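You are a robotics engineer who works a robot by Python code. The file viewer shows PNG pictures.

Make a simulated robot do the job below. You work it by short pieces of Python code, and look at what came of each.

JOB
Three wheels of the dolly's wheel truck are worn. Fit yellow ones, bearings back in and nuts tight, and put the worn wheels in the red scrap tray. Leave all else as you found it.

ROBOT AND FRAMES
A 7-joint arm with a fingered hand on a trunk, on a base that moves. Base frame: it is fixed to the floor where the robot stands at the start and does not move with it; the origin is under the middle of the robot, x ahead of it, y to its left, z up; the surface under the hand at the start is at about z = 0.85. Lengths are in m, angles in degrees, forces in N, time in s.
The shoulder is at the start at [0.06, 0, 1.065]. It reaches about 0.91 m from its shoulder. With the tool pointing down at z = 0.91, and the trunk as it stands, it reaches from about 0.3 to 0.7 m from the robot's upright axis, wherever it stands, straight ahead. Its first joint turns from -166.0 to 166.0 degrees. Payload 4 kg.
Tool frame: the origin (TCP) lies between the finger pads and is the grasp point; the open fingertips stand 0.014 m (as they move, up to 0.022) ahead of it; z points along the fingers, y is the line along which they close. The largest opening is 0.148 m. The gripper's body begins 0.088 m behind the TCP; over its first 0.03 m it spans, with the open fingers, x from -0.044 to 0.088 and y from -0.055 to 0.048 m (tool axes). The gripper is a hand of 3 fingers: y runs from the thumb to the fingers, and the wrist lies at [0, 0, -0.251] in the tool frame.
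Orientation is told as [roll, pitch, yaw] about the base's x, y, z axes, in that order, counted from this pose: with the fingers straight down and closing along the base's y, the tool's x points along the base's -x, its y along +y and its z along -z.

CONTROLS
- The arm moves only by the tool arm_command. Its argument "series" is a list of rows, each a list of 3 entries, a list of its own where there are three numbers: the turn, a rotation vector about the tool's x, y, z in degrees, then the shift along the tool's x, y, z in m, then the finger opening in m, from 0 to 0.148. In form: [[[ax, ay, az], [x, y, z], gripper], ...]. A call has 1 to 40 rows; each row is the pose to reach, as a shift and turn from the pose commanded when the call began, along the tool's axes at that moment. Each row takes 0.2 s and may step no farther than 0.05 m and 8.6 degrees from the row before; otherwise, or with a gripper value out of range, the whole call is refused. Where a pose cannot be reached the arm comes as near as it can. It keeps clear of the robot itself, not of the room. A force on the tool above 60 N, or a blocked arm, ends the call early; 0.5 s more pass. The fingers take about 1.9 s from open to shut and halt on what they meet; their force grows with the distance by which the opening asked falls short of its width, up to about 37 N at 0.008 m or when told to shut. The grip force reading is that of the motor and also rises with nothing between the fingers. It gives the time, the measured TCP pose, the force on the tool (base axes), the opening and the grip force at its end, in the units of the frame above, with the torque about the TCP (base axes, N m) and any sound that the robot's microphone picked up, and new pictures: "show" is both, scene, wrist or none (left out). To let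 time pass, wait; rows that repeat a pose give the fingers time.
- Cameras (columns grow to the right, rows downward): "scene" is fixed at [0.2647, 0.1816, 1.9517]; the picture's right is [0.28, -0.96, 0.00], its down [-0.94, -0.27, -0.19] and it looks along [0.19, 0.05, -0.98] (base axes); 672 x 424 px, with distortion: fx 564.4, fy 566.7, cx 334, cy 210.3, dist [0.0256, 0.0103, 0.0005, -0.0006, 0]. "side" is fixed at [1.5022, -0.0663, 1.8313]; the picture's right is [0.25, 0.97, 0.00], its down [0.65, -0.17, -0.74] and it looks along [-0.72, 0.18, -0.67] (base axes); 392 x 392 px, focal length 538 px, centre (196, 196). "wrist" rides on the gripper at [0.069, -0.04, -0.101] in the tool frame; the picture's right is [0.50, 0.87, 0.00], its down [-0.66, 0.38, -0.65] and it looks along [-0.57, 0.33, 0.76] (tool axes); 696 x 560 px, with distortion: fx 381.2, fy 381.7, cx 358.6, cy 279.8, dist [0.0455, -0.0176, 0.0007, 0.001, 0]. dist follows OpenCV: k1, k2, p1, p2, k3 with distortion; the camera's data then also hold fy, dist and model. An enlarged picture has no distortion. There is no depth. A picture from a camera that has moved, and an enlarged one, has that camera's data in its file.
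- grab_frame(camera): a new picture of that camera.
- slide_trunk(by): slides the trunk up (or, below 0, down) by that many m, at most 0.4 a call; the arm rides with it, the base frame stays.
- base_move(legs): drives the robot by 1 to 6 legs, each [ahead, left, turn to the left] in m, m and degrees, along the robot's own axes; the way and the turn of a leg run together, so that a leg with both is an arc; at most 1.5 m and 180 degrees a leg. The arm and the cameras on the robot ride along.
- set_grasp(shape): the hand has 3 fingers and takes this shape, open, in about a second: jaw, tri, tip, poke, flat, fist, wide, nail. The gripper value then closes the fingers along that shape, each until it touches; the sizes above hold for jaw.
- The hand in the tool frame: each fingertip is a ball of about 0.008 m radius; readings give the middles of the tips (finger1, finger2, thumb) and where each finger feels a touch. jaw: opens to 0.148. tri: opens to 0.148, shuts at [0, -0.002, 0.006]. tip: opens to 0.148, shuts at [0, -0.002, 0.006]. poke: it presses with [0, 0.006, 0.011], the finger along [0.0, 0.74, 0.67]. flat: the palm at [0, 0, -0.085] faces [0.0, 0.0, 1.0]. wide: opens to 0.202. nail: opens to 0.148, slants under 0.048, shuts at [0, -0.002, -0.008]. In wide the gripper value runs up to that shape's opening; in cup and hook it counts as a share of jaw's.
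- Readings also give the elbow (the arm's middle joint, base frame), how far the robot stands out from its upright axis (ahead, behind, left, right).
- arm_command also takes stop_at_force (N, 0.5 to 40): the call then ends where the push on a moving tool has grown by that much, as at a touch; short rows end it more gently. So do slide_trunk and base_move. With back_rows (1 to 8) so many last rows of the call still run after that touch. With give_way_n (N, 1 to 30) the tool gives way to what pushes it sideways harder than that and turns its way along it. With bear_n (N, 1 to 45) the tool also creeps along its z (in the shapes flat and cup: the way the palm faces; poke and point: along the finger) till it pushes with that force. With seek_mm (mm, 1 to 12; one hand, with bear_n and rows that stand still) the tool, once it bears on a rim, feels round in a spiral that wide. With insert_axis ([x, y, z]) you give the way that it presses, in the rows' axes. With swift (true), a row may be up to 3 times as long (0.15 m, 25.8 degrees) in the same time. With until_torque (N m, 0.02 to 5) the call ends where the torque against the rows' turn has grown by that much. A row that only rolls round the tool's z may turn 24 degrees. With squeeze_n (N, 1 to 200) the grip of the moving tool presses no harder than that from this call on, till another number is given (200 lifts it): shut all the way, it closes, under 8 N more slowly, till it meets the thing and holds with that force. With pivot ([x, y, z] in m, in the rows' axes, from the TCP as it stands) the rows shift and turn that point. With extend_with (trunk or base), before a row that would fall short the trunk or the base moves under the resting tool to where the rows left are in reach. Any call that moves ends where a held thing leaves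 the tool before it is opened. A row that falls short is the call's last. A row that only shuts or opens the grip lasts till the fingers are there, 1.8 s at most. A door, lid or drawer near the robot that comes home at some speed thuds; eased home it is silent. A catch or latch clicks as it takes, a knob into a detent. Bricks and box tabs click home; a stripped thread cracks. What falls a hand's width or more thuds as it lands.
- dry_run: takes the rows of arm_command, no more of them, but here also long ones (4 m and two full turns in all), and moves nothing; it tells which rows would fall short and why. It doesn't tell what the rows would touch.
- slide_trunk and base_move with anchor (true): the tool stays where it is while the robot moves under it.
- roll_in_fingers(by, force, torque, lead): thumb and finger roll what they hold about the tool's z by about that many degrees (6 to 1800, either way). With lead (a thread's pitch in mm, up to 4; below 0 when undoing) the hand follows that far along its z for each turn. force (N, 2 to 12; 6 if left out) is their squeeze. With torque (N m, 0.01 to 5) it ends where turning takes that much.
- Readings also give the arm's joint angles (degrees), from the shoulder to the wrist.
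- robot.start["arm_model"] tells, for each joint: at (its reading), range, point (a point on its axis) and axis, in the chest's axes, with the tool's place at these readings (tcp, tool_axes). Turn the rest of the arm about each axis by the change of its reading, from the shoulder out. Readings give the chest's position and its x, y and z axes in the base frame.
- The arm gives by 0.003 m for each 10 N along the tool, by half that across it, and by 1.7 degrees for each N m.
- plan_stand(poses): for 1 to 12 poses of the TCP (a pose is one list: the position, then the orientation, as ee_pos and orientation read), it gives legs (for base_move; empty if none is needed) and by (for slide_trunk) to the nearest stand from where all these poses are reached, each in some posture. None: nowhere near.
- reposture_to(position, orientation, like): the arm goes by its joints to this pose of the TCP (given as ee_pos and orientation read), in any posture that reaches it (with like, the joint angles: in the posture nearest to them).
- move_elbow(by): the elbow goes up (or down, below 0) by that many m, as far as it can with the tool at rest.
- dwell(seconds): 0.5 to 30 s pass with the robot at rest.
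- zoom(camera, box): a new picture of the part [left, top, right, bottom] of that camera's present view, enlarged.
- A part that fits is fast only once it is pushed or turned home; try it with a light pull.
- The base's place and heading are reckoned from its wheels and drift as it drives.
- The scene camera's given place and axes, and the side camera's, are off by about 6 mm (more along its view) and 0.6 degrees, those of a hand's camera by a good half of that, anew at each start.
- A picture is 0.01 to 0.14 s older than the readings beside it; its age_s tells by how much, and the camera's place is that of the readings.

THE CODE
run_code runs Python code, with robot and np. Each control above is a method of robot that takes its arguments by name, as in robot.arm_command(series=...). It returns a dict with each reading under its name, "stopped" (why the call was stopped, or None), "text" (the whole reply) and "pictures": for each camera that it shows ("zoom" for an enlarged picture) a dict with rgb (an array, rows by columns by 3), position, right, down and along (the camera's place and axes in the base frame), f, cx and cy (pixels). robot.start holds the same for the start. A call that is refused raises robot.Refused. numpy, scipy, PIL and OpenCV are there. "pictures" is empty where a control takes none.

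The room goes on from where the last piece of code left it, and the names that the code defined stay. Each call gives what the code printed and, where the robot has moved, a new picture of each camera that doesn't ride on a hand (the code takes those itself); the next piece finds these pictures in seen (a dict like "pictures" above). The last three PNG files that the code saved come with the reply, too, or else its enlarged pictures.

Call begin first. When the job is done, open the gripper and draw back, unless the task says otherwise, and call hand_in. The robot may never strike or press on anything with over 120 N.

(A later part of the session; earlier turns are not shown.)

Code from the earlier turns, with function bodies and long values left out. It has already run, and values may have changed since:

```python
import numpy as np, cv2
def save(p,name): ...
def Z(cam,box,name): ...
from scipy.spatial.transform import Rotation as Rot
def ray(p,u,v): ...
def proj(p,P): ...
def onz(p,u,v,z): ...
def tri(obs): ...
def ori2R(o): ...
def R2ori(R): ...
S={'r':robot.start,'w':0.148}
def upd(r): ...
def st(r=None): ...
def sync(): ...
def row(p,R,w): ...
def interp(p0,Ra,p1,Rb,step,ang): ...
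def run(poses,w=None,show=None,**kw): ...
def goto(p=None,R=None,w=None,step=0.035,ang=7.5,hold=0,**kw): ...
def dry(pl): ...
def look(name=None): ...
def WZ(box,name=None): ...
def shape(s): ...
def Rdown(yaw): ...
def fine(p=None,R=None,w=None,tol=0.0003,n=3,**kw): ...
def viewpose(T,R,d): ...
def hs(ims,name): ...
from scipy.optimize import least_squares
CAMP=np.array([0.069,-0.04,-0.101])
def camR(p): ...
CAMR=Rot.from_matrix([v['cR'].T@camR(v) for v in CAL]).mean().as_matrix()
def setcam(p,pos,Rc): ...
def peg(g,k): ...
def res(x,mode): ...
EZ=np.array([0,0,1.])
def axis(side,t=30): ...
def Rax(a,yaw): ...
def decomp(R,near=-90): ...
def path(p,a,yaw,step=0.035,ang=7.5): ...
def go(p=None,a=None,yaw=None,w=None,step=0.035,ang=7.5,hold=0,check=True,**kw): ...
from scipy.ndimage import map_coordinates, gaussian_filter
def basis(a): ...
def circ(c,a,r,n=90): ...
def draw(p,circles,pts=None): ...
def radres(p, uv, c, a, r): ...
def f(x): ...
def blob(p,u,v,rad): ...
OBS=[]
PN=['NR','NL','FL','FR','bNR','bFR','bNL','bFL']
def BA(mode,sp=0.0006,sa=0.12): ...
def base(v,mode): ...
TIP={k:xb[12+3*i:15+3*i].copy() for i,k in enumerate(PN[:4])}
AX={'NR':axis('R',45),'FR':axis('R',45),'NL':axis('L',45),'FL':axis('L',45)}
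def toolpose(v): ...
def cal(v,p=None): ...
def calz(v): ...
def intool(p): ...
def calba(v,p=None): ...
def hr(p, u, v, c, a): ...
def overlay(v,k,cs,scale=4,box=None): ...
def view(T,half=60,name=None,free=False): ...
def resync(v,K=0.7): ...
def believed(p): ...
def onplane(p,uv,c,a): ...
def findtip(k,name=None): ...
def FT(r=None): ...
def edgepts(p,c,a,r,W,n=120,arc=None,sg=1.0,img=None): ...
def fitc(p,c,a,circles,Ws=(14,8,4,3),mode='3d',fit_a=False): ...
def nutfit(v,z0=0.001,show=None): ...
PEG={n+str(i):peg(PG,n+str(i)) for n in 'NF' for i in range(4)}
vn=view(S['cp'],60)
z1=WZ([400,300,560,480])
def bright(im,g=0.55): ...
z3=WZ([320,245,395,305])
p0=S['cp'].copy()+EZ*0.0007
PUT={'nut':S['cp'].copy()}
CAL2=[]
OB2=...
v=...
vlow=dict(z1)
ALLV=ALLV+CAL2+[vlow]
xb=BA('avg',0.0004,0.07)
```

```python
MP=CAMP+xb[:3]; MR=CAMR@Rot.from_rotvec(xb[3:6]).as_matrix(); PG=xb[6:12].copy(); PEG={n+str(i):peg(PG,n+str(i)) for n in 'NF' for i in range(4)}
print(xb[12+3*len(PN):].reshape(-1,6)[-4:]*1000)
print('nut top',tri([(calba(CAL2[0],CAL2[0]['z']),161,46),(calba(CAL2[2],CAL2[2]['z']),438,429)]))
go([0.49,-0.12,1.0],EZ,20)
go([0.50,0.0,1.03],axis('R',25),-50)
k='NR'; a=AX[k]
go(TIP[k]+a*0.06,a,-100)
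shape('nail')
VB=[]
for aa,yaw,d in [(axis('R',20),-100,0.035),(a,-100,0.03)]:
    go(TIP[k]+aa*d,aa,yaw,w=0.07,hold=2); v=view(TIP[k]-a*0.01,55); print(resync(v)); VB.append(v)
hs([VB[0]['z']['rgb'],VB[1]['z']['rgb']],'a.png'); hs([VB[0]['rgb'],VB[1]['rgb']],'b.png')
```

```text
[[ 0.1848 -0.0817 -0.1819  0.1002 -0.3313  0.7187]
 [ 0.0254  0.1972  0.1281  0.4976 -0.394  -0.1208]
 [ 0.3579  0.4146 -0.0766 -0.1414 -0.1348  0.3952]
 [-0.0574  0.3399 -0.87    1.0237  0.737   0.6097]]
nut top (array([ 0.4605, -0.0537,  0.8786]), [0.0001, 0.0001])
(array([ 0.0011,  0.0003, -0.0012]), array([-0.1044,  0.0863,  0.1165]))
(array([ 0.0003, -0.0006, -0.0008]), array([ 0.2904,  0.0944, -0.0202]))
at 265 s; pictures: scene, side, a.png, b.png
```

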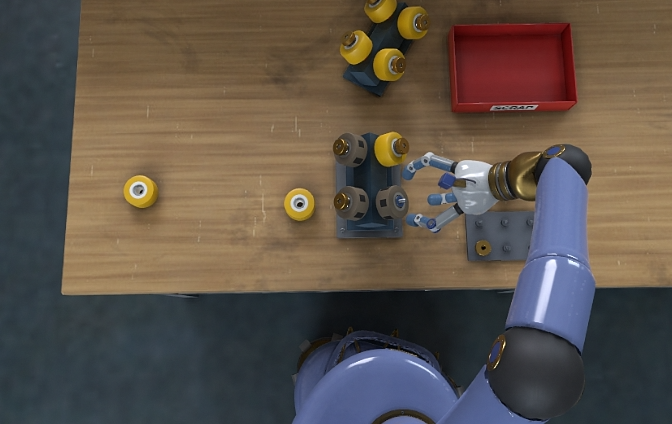

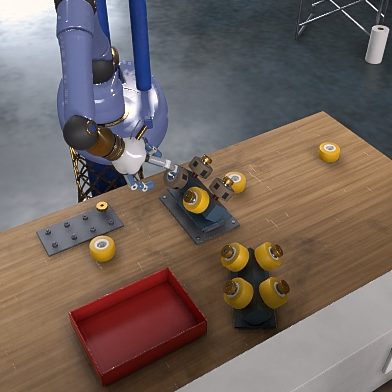

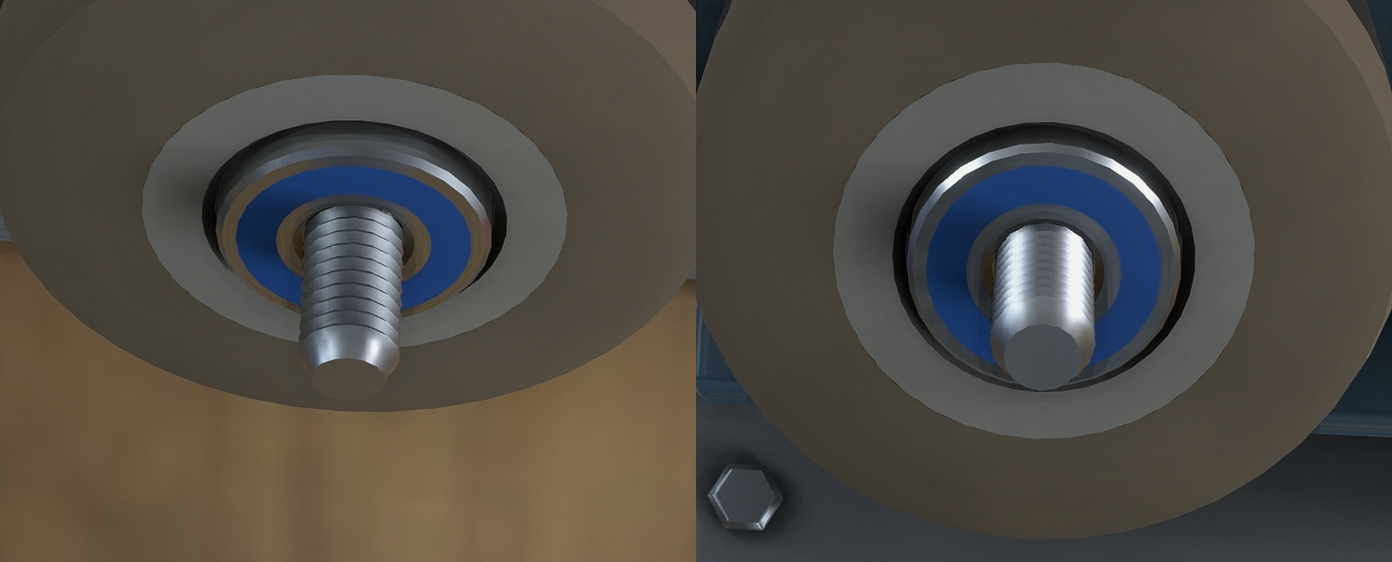

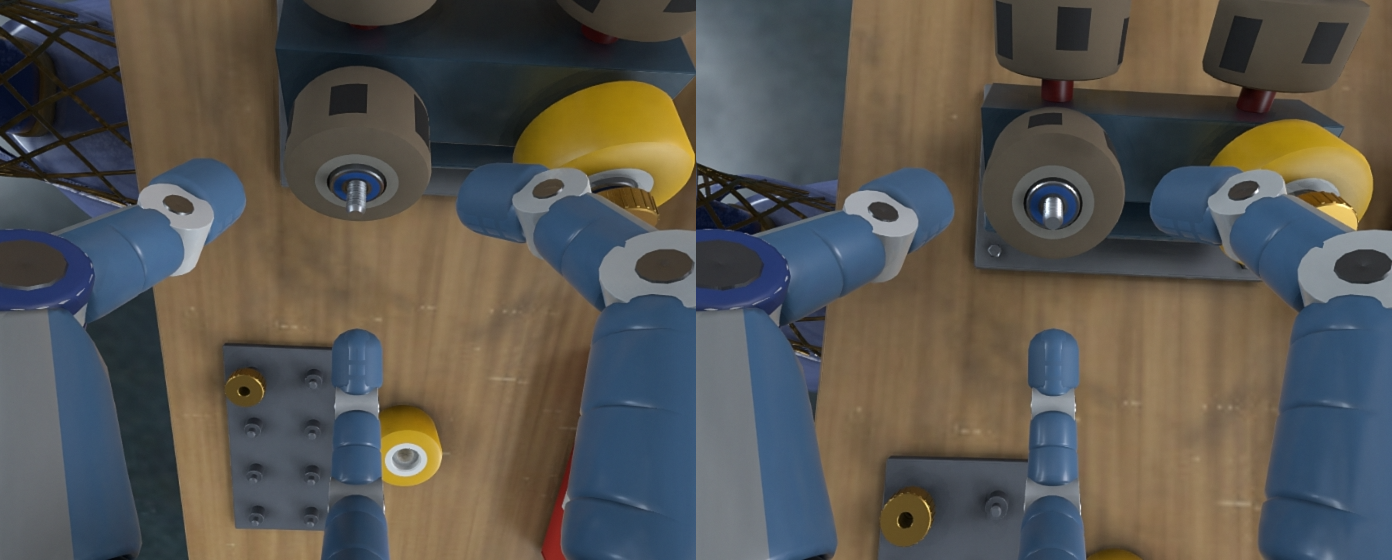

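```python
D=[]
for v,uv in zip(VB,[(349,379),(346,357)]):
    p=cal(v,v['z']); o,d=ray(p,*uv); e=TIP[k]-o; sh=e-d*(e@d); print('shift',sh); p=setcam(p,p['position']+sh,camR(p)); D.append(p)
CC={}
for name,h0,r0,arc in [('seal out',-0.011,0.0093,(0,140)),('seal in',-0.011,0.0062,(0,110)),('hub',-0.0136,0.0175,(0,150)),('seat',-0.0136,0.0125,(0,100))]:
    h,r_=h0,r0
    for W in (10,6,3):
        pts=[edgepts(p,TIP[k]+a*h,a,r_,W,arc=arc) for p in D]
        s=least_squares(lambda x:np.concatenate([radres(p,q,TIP[k]+a*x[0],a,x[1]) for p,q in zip(D,pts) if len(q)])*1000,[h,r_],loss='cauchy',f_scale=0.1,x_scale=0.001); h,r_=s.x
    print(name,s.x*1000,np.median(np.abs(s.fun))); CC[name]=s.x
hs([draw(p,[(TIP[k]+a*h,a,r_) for h,r_ in CC.values()]) for p in D],'a.png')
X=onplane(believed(VB[1]['z']),(346,357),TIP[k],a); print(X-TIP[k])
go(X+a*0.005,a,-100,w=0.034,hold=2,step=0.012)
v=view(TIP[k]-a*0.01,70); print(resync(v,0.4)); hs([v['rgb'],v['z']['rgb']],'b.png'); print(S['r']['fingertips'])
```

```text
shift [-0.     -0.0008  0.0001]
shift [0.0001 0.0007 0.0001]
seal out [-12.6451   9.3012] 0.07460557381541374
seal in [-11.5559   6.1806] 0.07213416121914021
hub [-14.5635  16.9395] 0.07120833556384029
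seat [-14.6963  12.0123] 0.06242752911625113
[-0.0002 -0.0004 -0.0004]
(array([ 0.0012, -0.0008, -0.0003]), array([-0.2057, -0.0631, -0.0834]))
[[0.0206, 0.0122, -0.0099], [-0.0219, 0.0122, -0.0094], [-0.0002, -0.0293, -0.0054]]
at 266 s; pictures: scene, side, a.png, b.png
```

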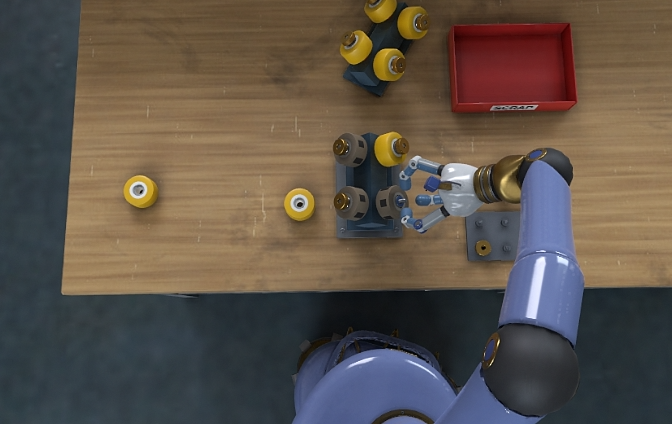

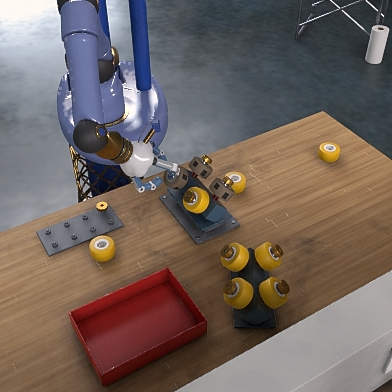

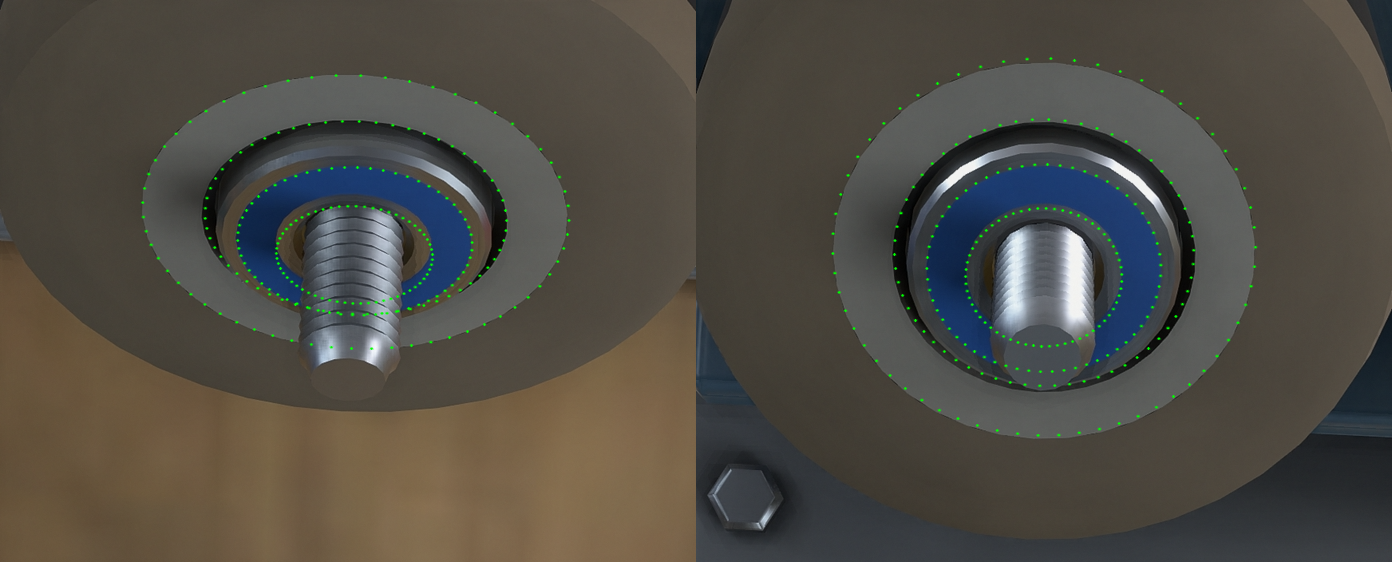

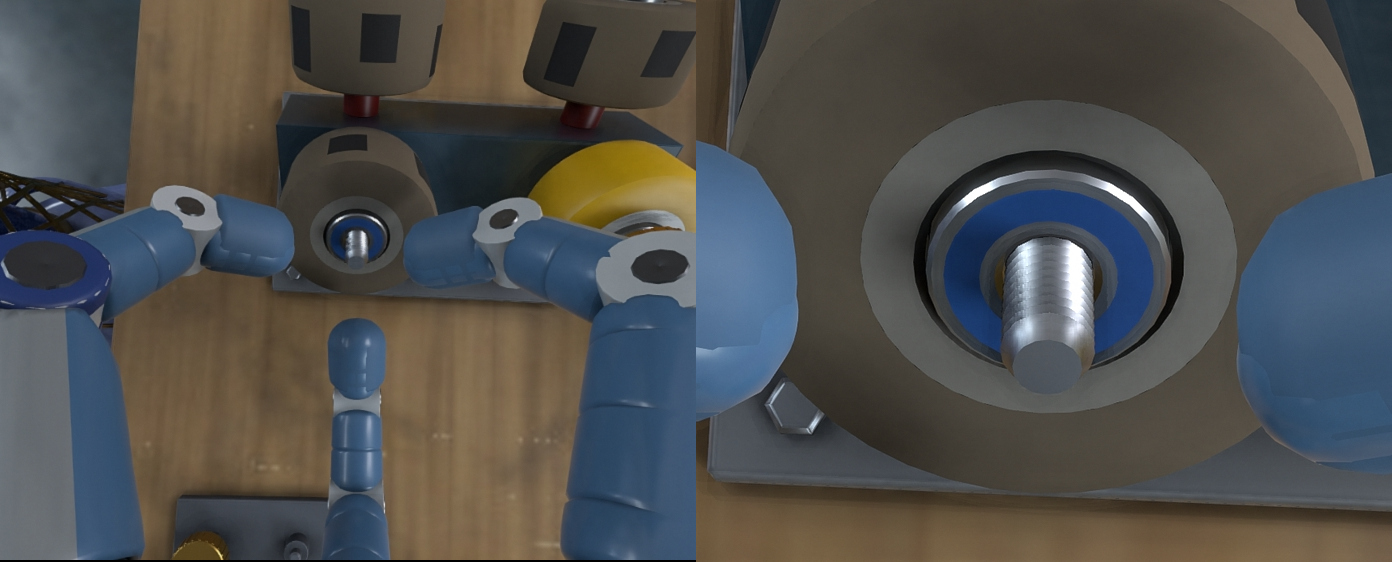

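```python
def H(k): return round(float((S['p']-TIP[k])@AX[k]),4)
X=onplane(believed(v['z']),(353,367),TIP[k],a); print(X-TIP[k])
r=go(X-a*0.009,a,-100,w=0.032,hold=2,step=0.005); print(H(k),FT(),r['fingertips'],r.get('touch'))
r=go(hold=9,bear_n=3); print(H(k),FT(),r['fingertips'],r.get('touch'),r['width'])
v=view(TIP[k]-a*0.01,70); hs([v['rgb'],v['z']['rgb']],'a.png')
```

```text
[ 0.     -0.0004 -0.0004]
-0.0074 (array([ 0.2, -0.2,  0.3]), array([ 0.  ,  0.01, -0.  ])) [[0.0193, 0.0122, -0.0073], [-0.0197, 0.0119, -0.0085], [0.0001, -0.0241, -0.0078]] None
-0.0152 (array([ 0.1, -0.1, -0.9]), array([-0.03,  0.04, -0.01])) [[0.0198, 0.0122, -0.0095], [-0.0198, 0.0121, -0.009], [0.0001, -0.0241, -0.0078]] [[0.0178, 0.0084, -0.0011], [-0.0169, 0.0097, -0.0004], [0.0003, -0.0246, -0.0011]] 0.0322
at 269 s; pictures: scene, side, a.png
```

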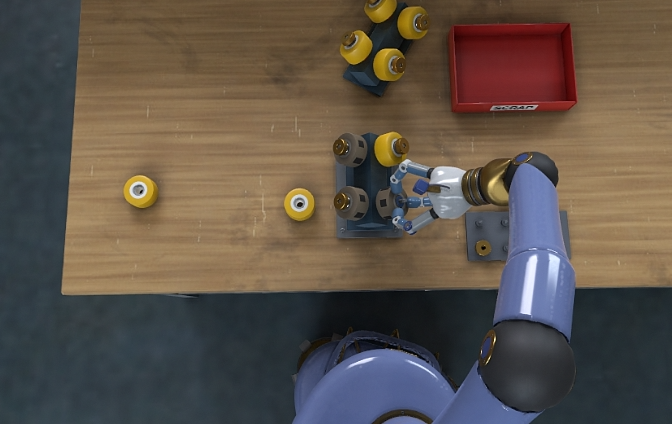

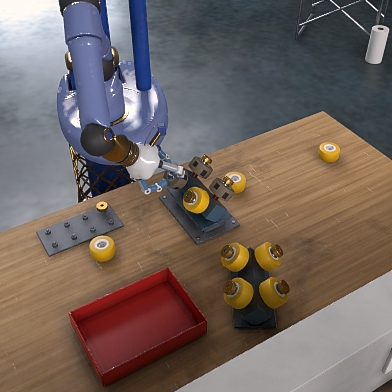

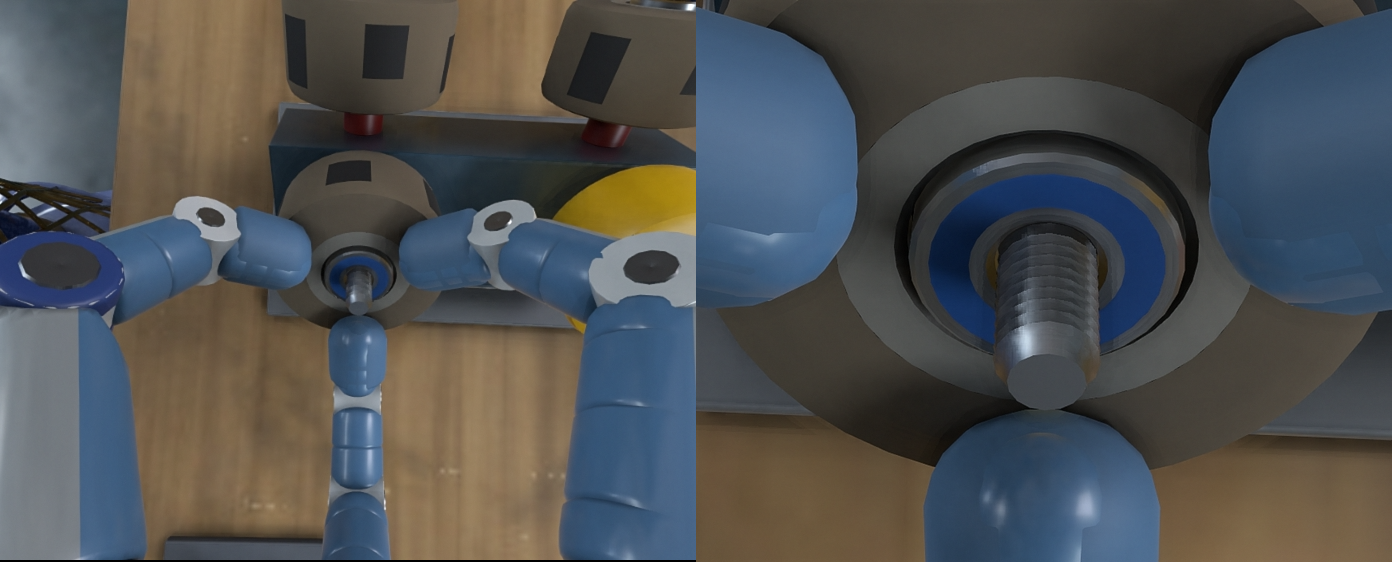

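```python
r=go(w=0.0,hold=7,bear_n=3,squeeze_n=5); print(H(k),FT(),r['fingertips'],r.get('touch'),r['width'],r['grasp_force'])
v=view(TIP[k]-a*0.01,70); hs([v['rgb'],v['z']['rgb']],'a.png')
```

```text
-0.0146 (array([-0.3,  0.5, -3.3]), array([-0.03, -0.01, -0.  ])) [[0.0147, 0.0079, -0.0078], [-0.0145, 0.0076, -0.0077], [0.0007, -0.0155, -0.0072]] [[0.0097, 0.0055, -0.0014], [-0.0107, 0.0059, -0.001], [-0.0011, -0.0113, -0.0017]] 0.0154 4.9
at 271 s; pictures: scene, side, a.png
```

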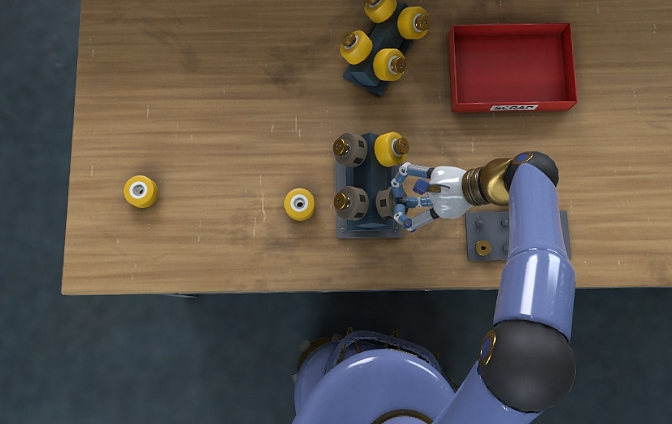

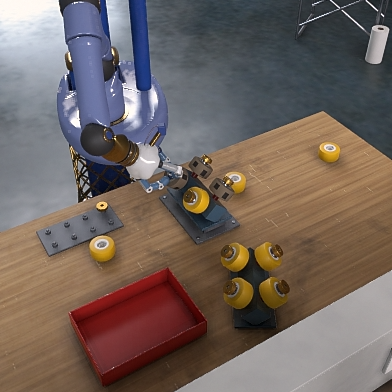

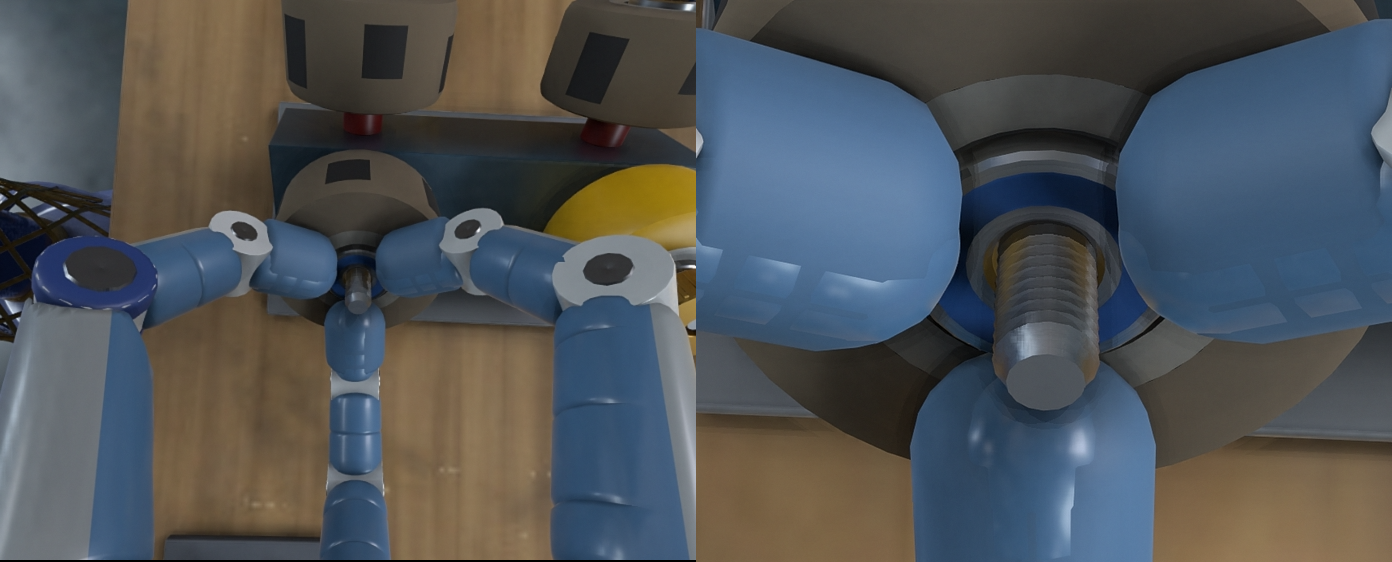

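```python
resync(v,0.5)
r=go(S['cp']+a*0.006,step=0.0015,hold=2); print(H(k),FT(),r['fingertips'],r.get('touch'),r['width'],r['grasp_force'])
v=view(TIP[k]-a*0.01,70); hs([v['rgb'],v['z']['rgb']],'a.png')
```

```text
-0.0102 (array([-0.2,  0.1, -0.1]), array([-0.02,  0.02,  0.02])) [[0.0147, 0.0079, -0.0078], [-0.0136, 0.0066, -0.008], [0.0007, -0.0155, -0.0072]] [[0.0108, 0.0063, -0.0009], [-0.0094, 0.005, -0.0009], [-0.0016, -0.0109, -0.0013]] 0.0153 4.5
at 272 s; pictures: scene, side, a.png
```

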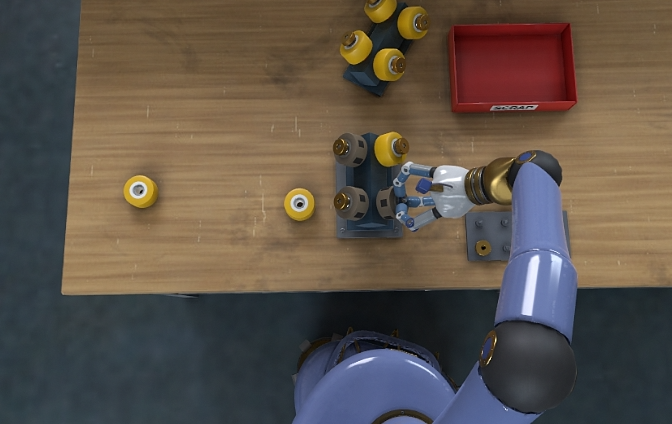

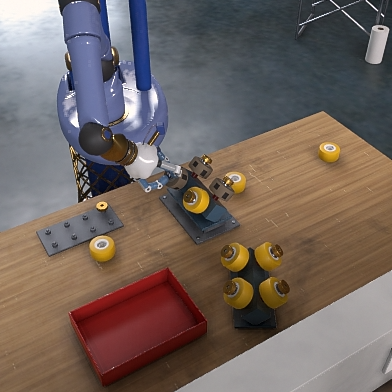

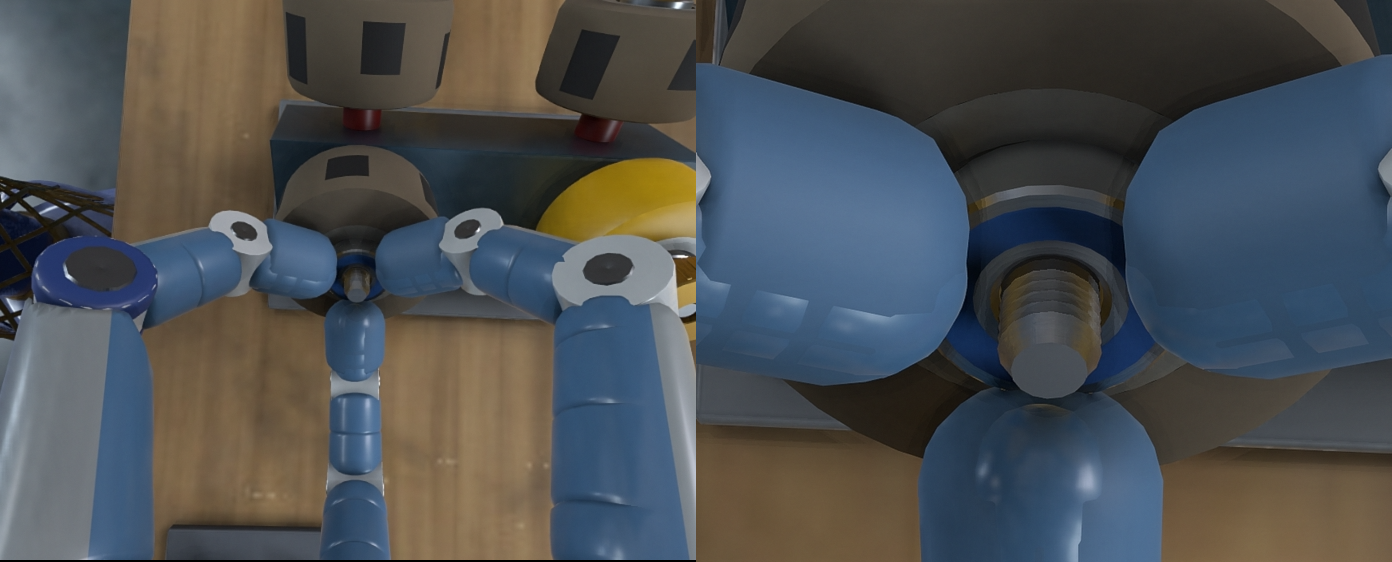

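```python
r=go(S['cp']+a*0.022,step=0.002,hold=1); print(H(k),FT(),r.get('touch'),r['width'],r['grasp_force'])
r=go(TIP[k]+a*0.04,step=0.008,hold=2); print(H(k),FT(),r.get('touch'),r['width'],r['grasp_force'])
v=view(TIP[k]-a*0.0,85); print(resync(v,0.5)); vh=view(S['cp'],50); hs([v['z']['rgb'],vh['z']['rgb']],'a.png')
```

```text
0.0109 (array([0.1, 0.3, 0.7]), array([ 0.03, -0.03,  0.01])) [[0.0101, 0.0063, -0.0007], [-0.01, 0.0049, -0.0007], [0.0001, -0.0116, -0.0002]] 0.0148 5.2
0.0372 (array([ 0. ,  0.1, -0.3]), array([ 0.  , -0.02, -0.02])) [[0.0093, 0.0082, -0.0001], [-0.008, 0.0052, -0.0025], [-0.001, -0.0109, -0.0009]] 0.0161 4.6
(array([-0.001 ,  0.002 , -0.0026]), array([ 0.0435,  0.0048, -0.0447]))
at 276 s; pictures: scene, side, a.png
```

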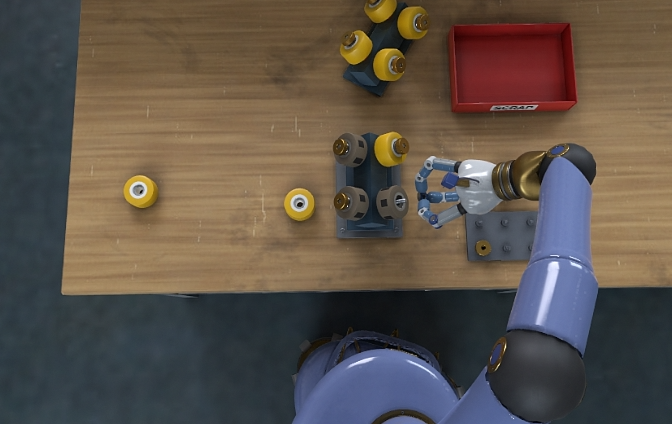

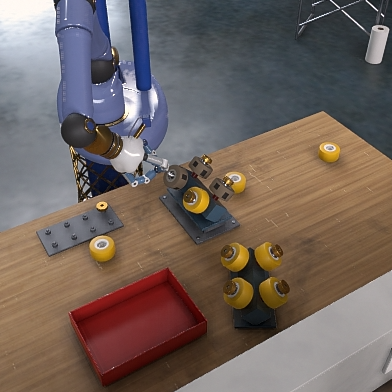

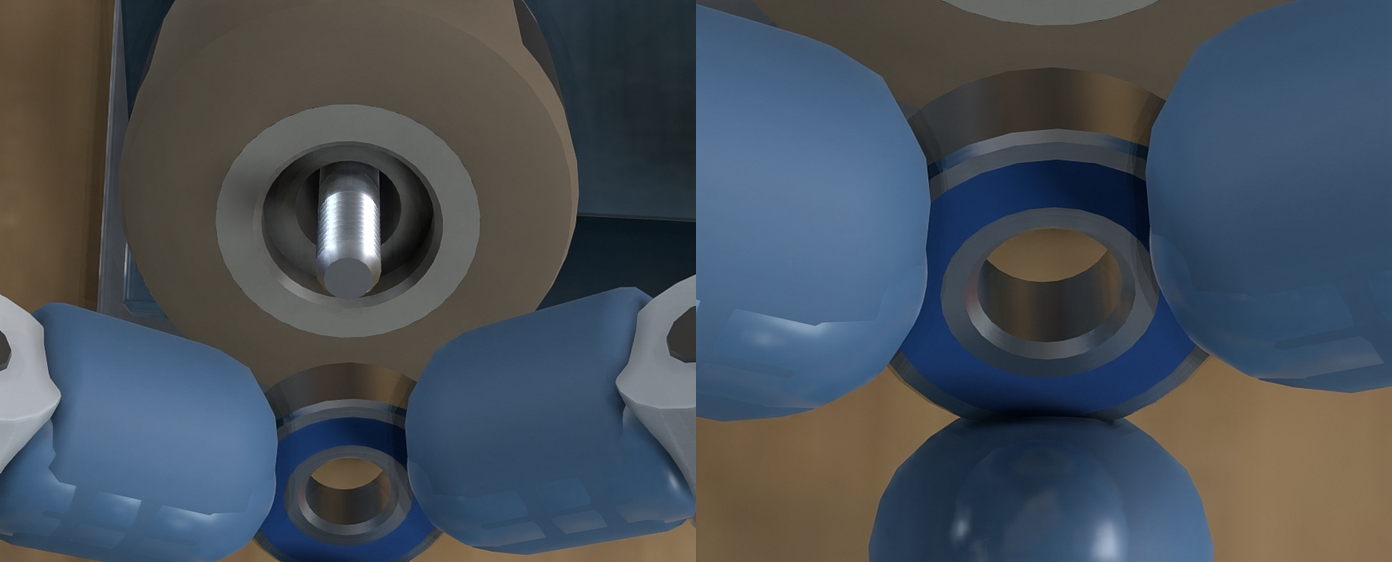

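```python
def sealpts(p):
    im=p['rgb'].astype(float); R_,G_,B_=im[...,0],im[...,1],im[...,2]
    m=((B_>1.65*G_)&(B_>2.3*R_)&(B_>25)).astype(np.uint8); m=cv2.morphologyEx(m,cv2.MORPH_OPEN,np.ones((3,3)))
    return m
BRC=[(0,0.0062),(0,0.0093,(0,35))]
def brgfit(v,z0=-0.002):
    p=intool(v['z']); best=None
    for dx,dy in [(0,0),(0.001,0),(-0.001,0),(0,0.001),(0,-0.001)]:
        c,a_,e,pts=fitc(p,[dx,dy,z0],[0,0,-1.],BRC,Ws=(12,8,4,3),mode='plane')
        if best is None or e<best[2]: best=(c,a_,e,pts)
    return best
b=brgfit(vh); print(b[:3]); im1=draw(intool(vh['z']),[(b[0],b[1],0.0062),(b[0],b[1],0.0093)],b[3])
go([0.50,0.04,1.01],axis('R',25),-100,step=0.02,ang=5)
go(PEG['N2']+EZ*0.08,EZ,-100,step=0.02,ang=5)
go(PEG['N2']+EZ*0.035,EZ,-100,hold=2,step=0.015); st(); print(S['r'].get('touch'))
v=view(PEG['N2'],45); print(resync(v)); vh=view(S['cp'],50); b=brgfit(vh); print(b[:3])
z=believed(v['z'])
hs([im1,draw(intool(vh['z']),[(b[0],b[1],0.0062),(b[0],b[1],0.0093)],b[3])],'a.png')
c,a_,e,pts=fitc(z,PEG['N2'],EZ,[(-0.005,0.007),(0,0.0024)],Ws=(16,10,5,3),mode='plane'); print(c-PEG['N2'],e)
hs([v['rgb'],draw(z,[(c,EZ,0.0024),(c-EZ*0.005,EZ,0.007)],pts)],'b.png')
```

```text
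(array([ 0.    ,  0.0005, -0.002 ]), array([ 0.,  0., -1.]), 0.04553296410466896)
t 281.1 pos [0.4899, -0.1495, 0.9038] ori [-0.2, 0.4, -100.0] F [-0.9, 0.6, 0.6] M [0.01, 0.02, -0.01] w 0.0149 g 4.7 stop None
[[0.0108, 0.004, -0.0008], [-0.0096, 0.0051, -0.0012], [-0.0009, -0.011, -0.0011]]
(array([ 0.0001, -0.0005,  0.0005]), array([ 0.4454,  0.0377, -0.0285]))
(array([ 0.0011, -0.0005, -0.002 ]), array([ 0.,  0., -1.]), 0.04337775380978828)
[ 0.0003 -0.0006  0.    ] 0.048098808323724686
at 281 s; pictures: scene, side, a.png, b.png
```

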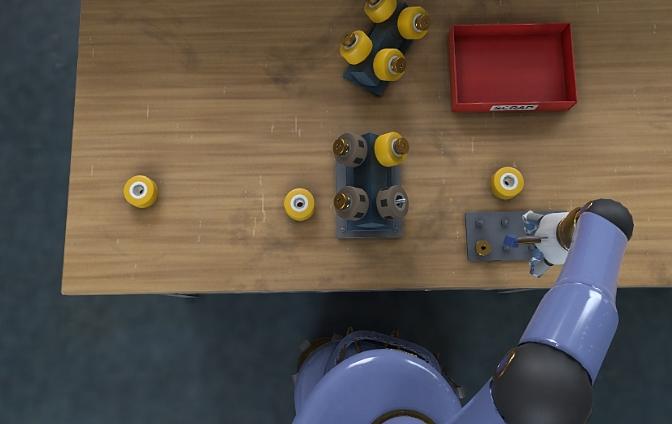

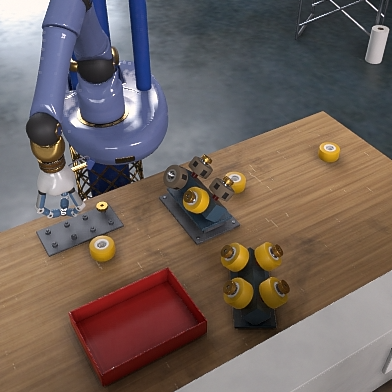

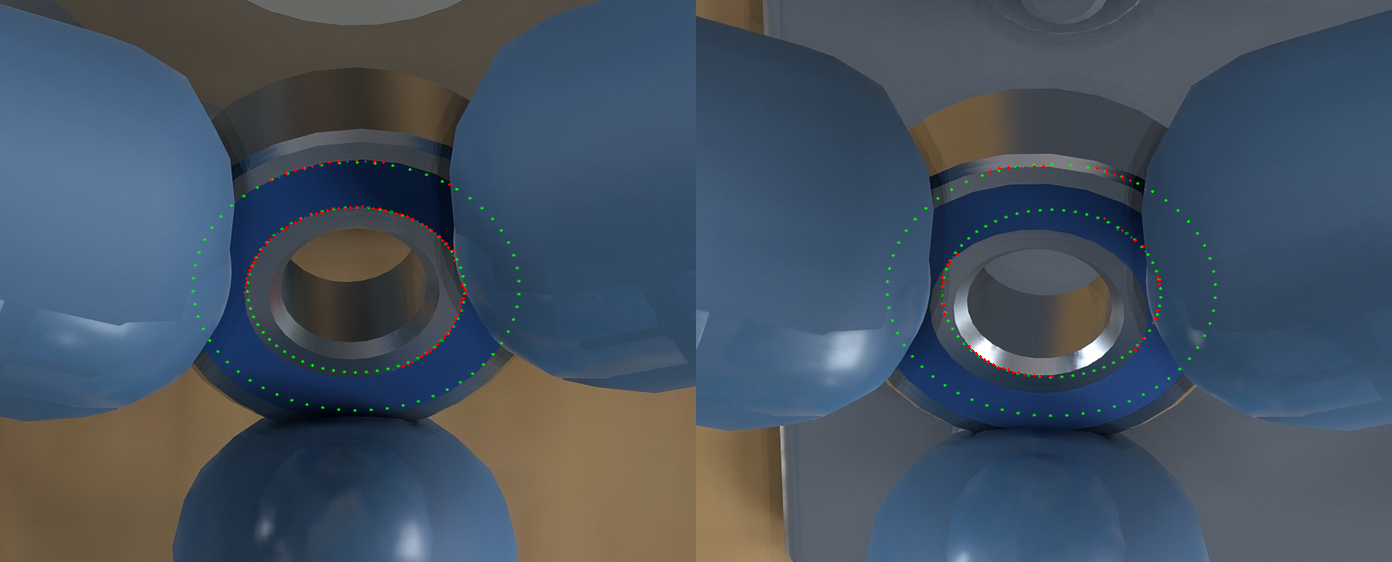

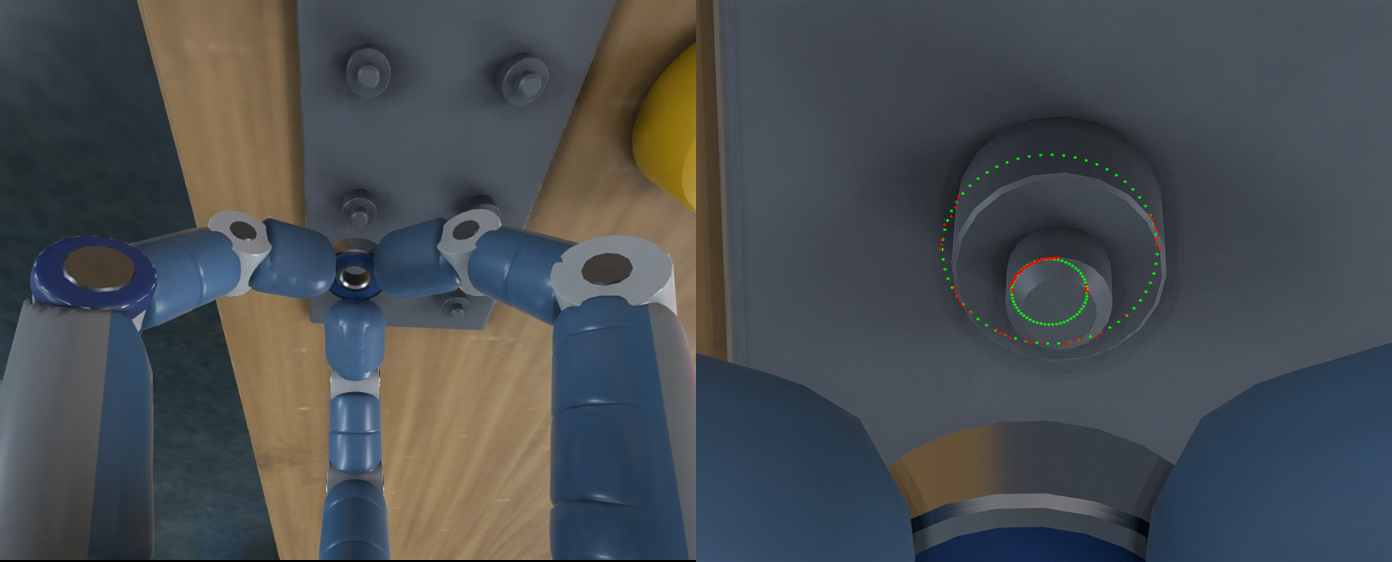

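```python
def pp(p,P):
    d=P-p['position']; z=d@p['along']; return np.stack([p['cx']+p['f']*(d@p['right'])/z,p['cy']+p['f']*(d@p['down'])/z],-1)
def gsearch(p,c,a,circles,rng=0.003,feat=None,clip=0.03,dz=(0,)):
    c=np.array(c,float); a=np.array(a,float); e1,e2=basis(a)
    im=np.log(p['rgb'].astype(float)+15) if feat is None else feat.astype(float)[...,None]
    best=None
    for sg,rg,stp in [(2.0,rng,0.00015),(1.0,0.0003,0.00004)]:
        gx=gaussian_filter(im,(sg,sg,0),order=(0,1,0))*sg; gy=gaussian_filter(im,(sg,sg,0),order=(1,0,0))*sg
        Ps=[];Ns=[]
        for cc in circles:
            c_=c+a*cc[0]; P=circ(c_,a,cc[1],72)
            if len(cc)>2:
                tc=p['position']-c_; tc-=a*(tc@a); tc/=np.linalg.norm(tc); an=np.degrees(np.arccos(np.clip((P-c_)@tc/cc[1],-1,1))); P=P[(an>=cc[2][0])&(an<=cc[2][1])]
            t=pp(p,P+np.cross(a,P-c_)*0.01)-pp(p,P); t/=np.linalg.norm(t,axis=1)[:,None]; Ps.append(P); Ns.append(np.stack([t[:,1],-t[:,0]],1))
        P=np.concatenate(Ps); N=np.concatenate(Ns)
        g=np.arange(-rg,rg+1e-9,stp); O=(g[:,None,None]*e1+g[None,:,None]*e2).reshape(-1,3)
        U=pp(p,P[None]+O[:,None]); sc=0
        for ch in range(im.shape[2]):
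            GX=map_coordinates(gx[...,ch],[U[...,1],U[...,0]],order=1); GY=map_coordinates(gy[...,ch],[U[...,1],U[...,0]],order=1)
            sc=sc+(GX*N[:,0]+GY*N[:,1])**2
        sc=np.tanh(np.sqrt(sc)/clip).mean(1); i=sc.argmax(); c=c+O[i]; best=sc[i]
    return c,round(float(best),3)
DZ=np.array([0,0,-1.])
PEGC=[(-0.005,0.007),(-0.005,0.0067),(0,0.0023)]
def brgfind(p,c,a,rng=0.003): return gsearch(p,c,a,[(0,0.0061),(0,0.0093)],rng,feat=sealpts(p),clip=0.3)
def dr(p,c,a,circles): return draw(p,[(c+a*cc[0],a,cc[1]) for cc in circles])
c,s_=gsearch(z,PEG['N2'],EZ,PEGC); print(c-PEG['N2'],s_)
cb,s_=brgfind(intool(vh['z']),[0,0,-0.002],DZ); print(cb,s_)
hs([dr(z,c,EZ,PEGC),dr(intool(vh['z']),cb,DZ,[(0,0.0061),(0,0.0093)])],'a.png'); robot.dwell(seconds=0.5);
```

```text
[ 0.0013 -0.0017  0.    ] 0.757
[-0.0004 -0.0003 -0.002 ] 0.412
at 282 s; pictures: scene, side, a.png
```

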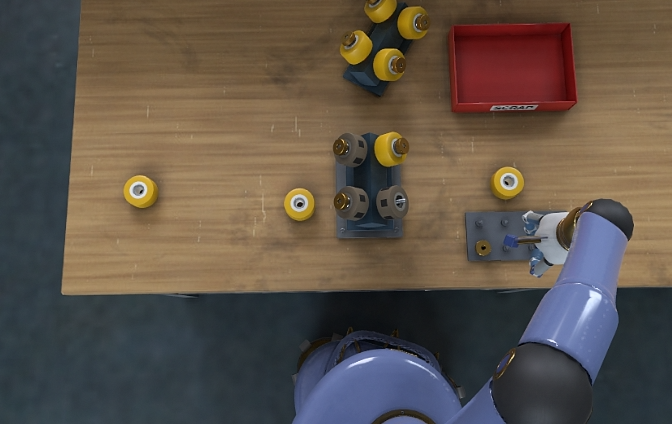

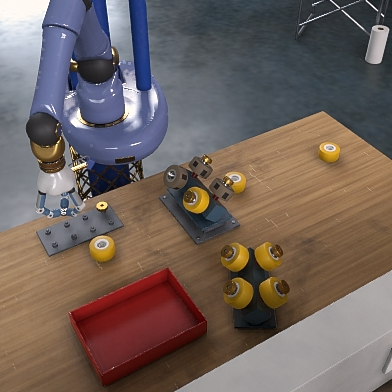

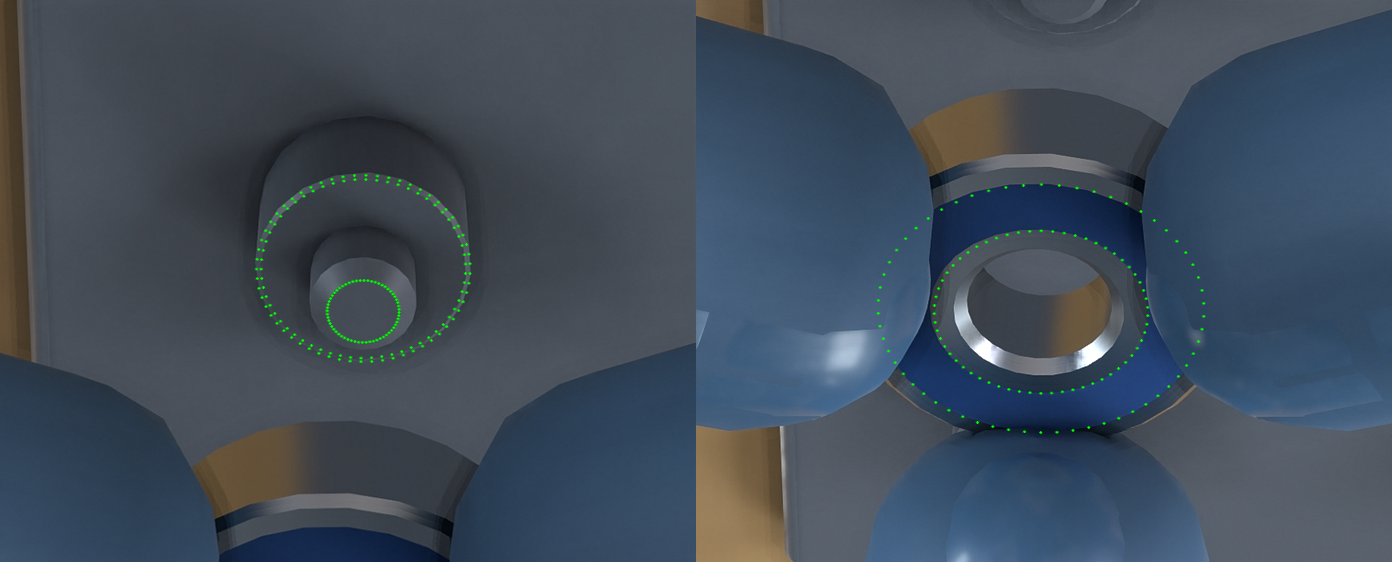

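```python
for n in PEG: PEG[n][2]=0.870
c,s_=gsearch(z,PEG['N2'],EZ,PEGC); print(c-PEG['N2'],s_)
tgt=c-S['cR']@np.array([cb[0],cb[1],0])
go(tgt+EZ*0.012,EZ,-100,hold=1,step=0.012)
r=go(tgt-EZ*0.0025,step=0.001,stop_at_force=2.5); st(); print(S['p']-tgt, FT(),r.get('touch'))
vh=view(S['p'],60); hs([vh['rgb'],vh['z']['rgb']],'a.png')
```

```text
[ 0.001  -0.0008  0.    ] 0.751
STOPPED: stopped in row 13: the force on the tool changed by as much as was asked; the commanded pose now lies on the row's line, as far along as the tool got
t 285.6 pos [0.4933, -0.1492, 0.871] ori [0.1, 0.0, -100.1] F [0.6, -0.6, 0.4] M [-0.01, -0.01, 0.04] w 0.0149 g 5.1 stop stopped in row 13: the force on the tool changed by as much as was asked; the commanded pose now lies on the row's line, as far along as the tool got
[0.002  0.0002 0.001 ] (array([-0.5,  0.7, -0.4]), array([-0.01, -0.01, -0.04])) [[0.0094, 0.0033, 0.0], [-0.0107, 0.0033, -0.0003], [-0.0015, -0.0111, -0.0008]]
at 286 s; pictures: scene, side, a.png
```

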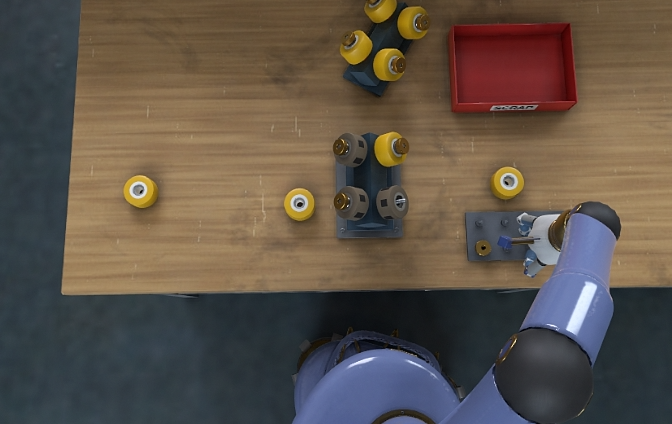

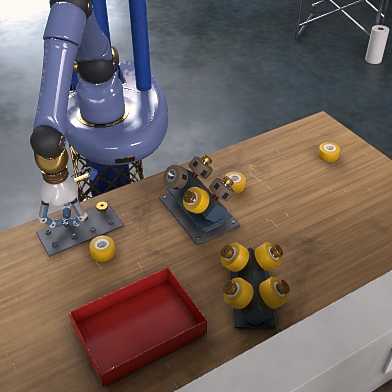

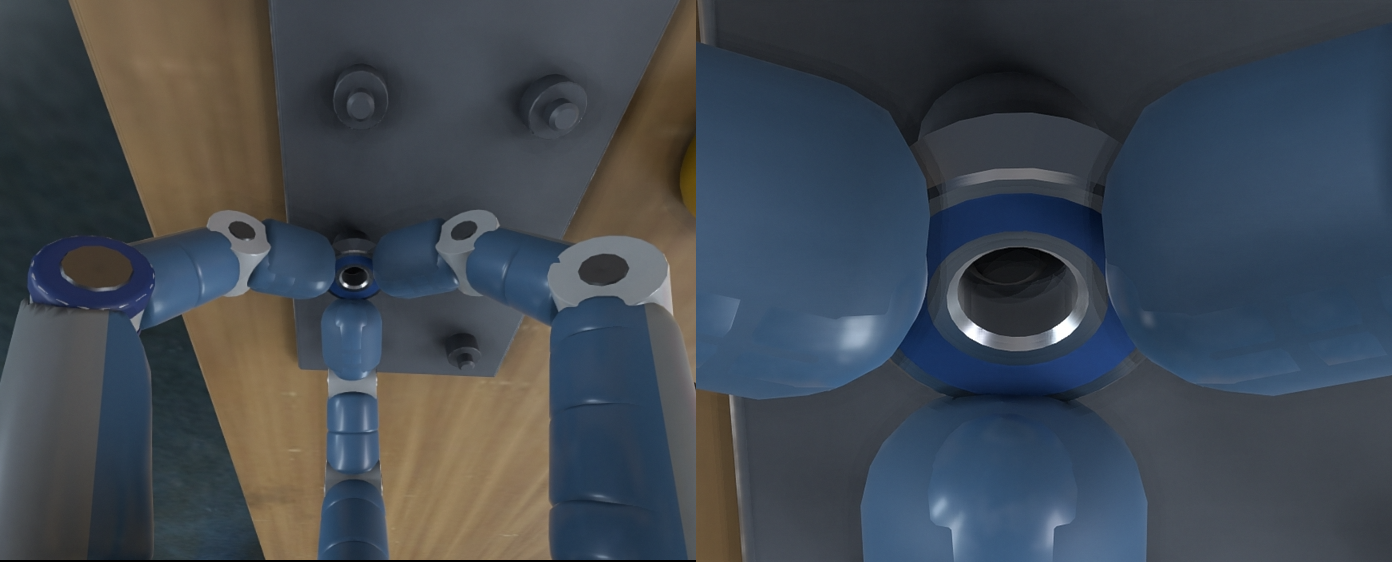

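```python
go(w=0.036,hold=1); PUT['brg']=S['cp'].copy()
go(S['cp']+EZ*0.035,step=0.01,hold=1)
v=view(PEG['N2'],50); print(resync(v)); ima=v['z']['rgb']
go([0.49,-0.10,0.98],EZ,-100)
go([0.50,0.02,1.02],axis('R',25),-100)
go(TIP[k]+a*0.05,a,-100)
shape('tri')
go(TIP[k]+a*0.02,a,-100,w=0.08,hold=2)
TIPC=[(0,0.0028)]
def findtip(k,name=None,K=0.7):
    v=view(TIP[k]-AX[k]*0.006,70); e=resync(v,K); z=believed(v['z'])
    c,s_=gsearch(z,TIP[k],AX[k],TIPC,rng=0.004,clip=0.1); print('resync',e[0],'tip off',c-TIP[k],s_)
    v['im']=dr(z,c,AX[k],TIPC)
    if name: hs([v['rgb'],v['im']],name)
    return c,v
X,v=findtip(k); hs([ima,v['im']],'a.png')
go(X-a*0.024,a,-100,hold=1,step=0.012); st()
v=look('b.png')
```

```text
(array([-0.0027,  0.0017,  0.0012]), array([-0.0192, -0.0831,  0.0491]))
resync [-0.0012 -0.0018  0.0003] tip off [0.0002 0.0005 0.0004] 0.627
t 295.4 pos [0.4818, 0.1338, 0.955] ori [-24.6, 38.9, -109.2] F [0.3, 0.2, -0.7] M [0.0, 0.01, -0.03] w 0.0804 g 0.1 stop None
at 295 s; pictures: scene, side, a.png, b.png
```

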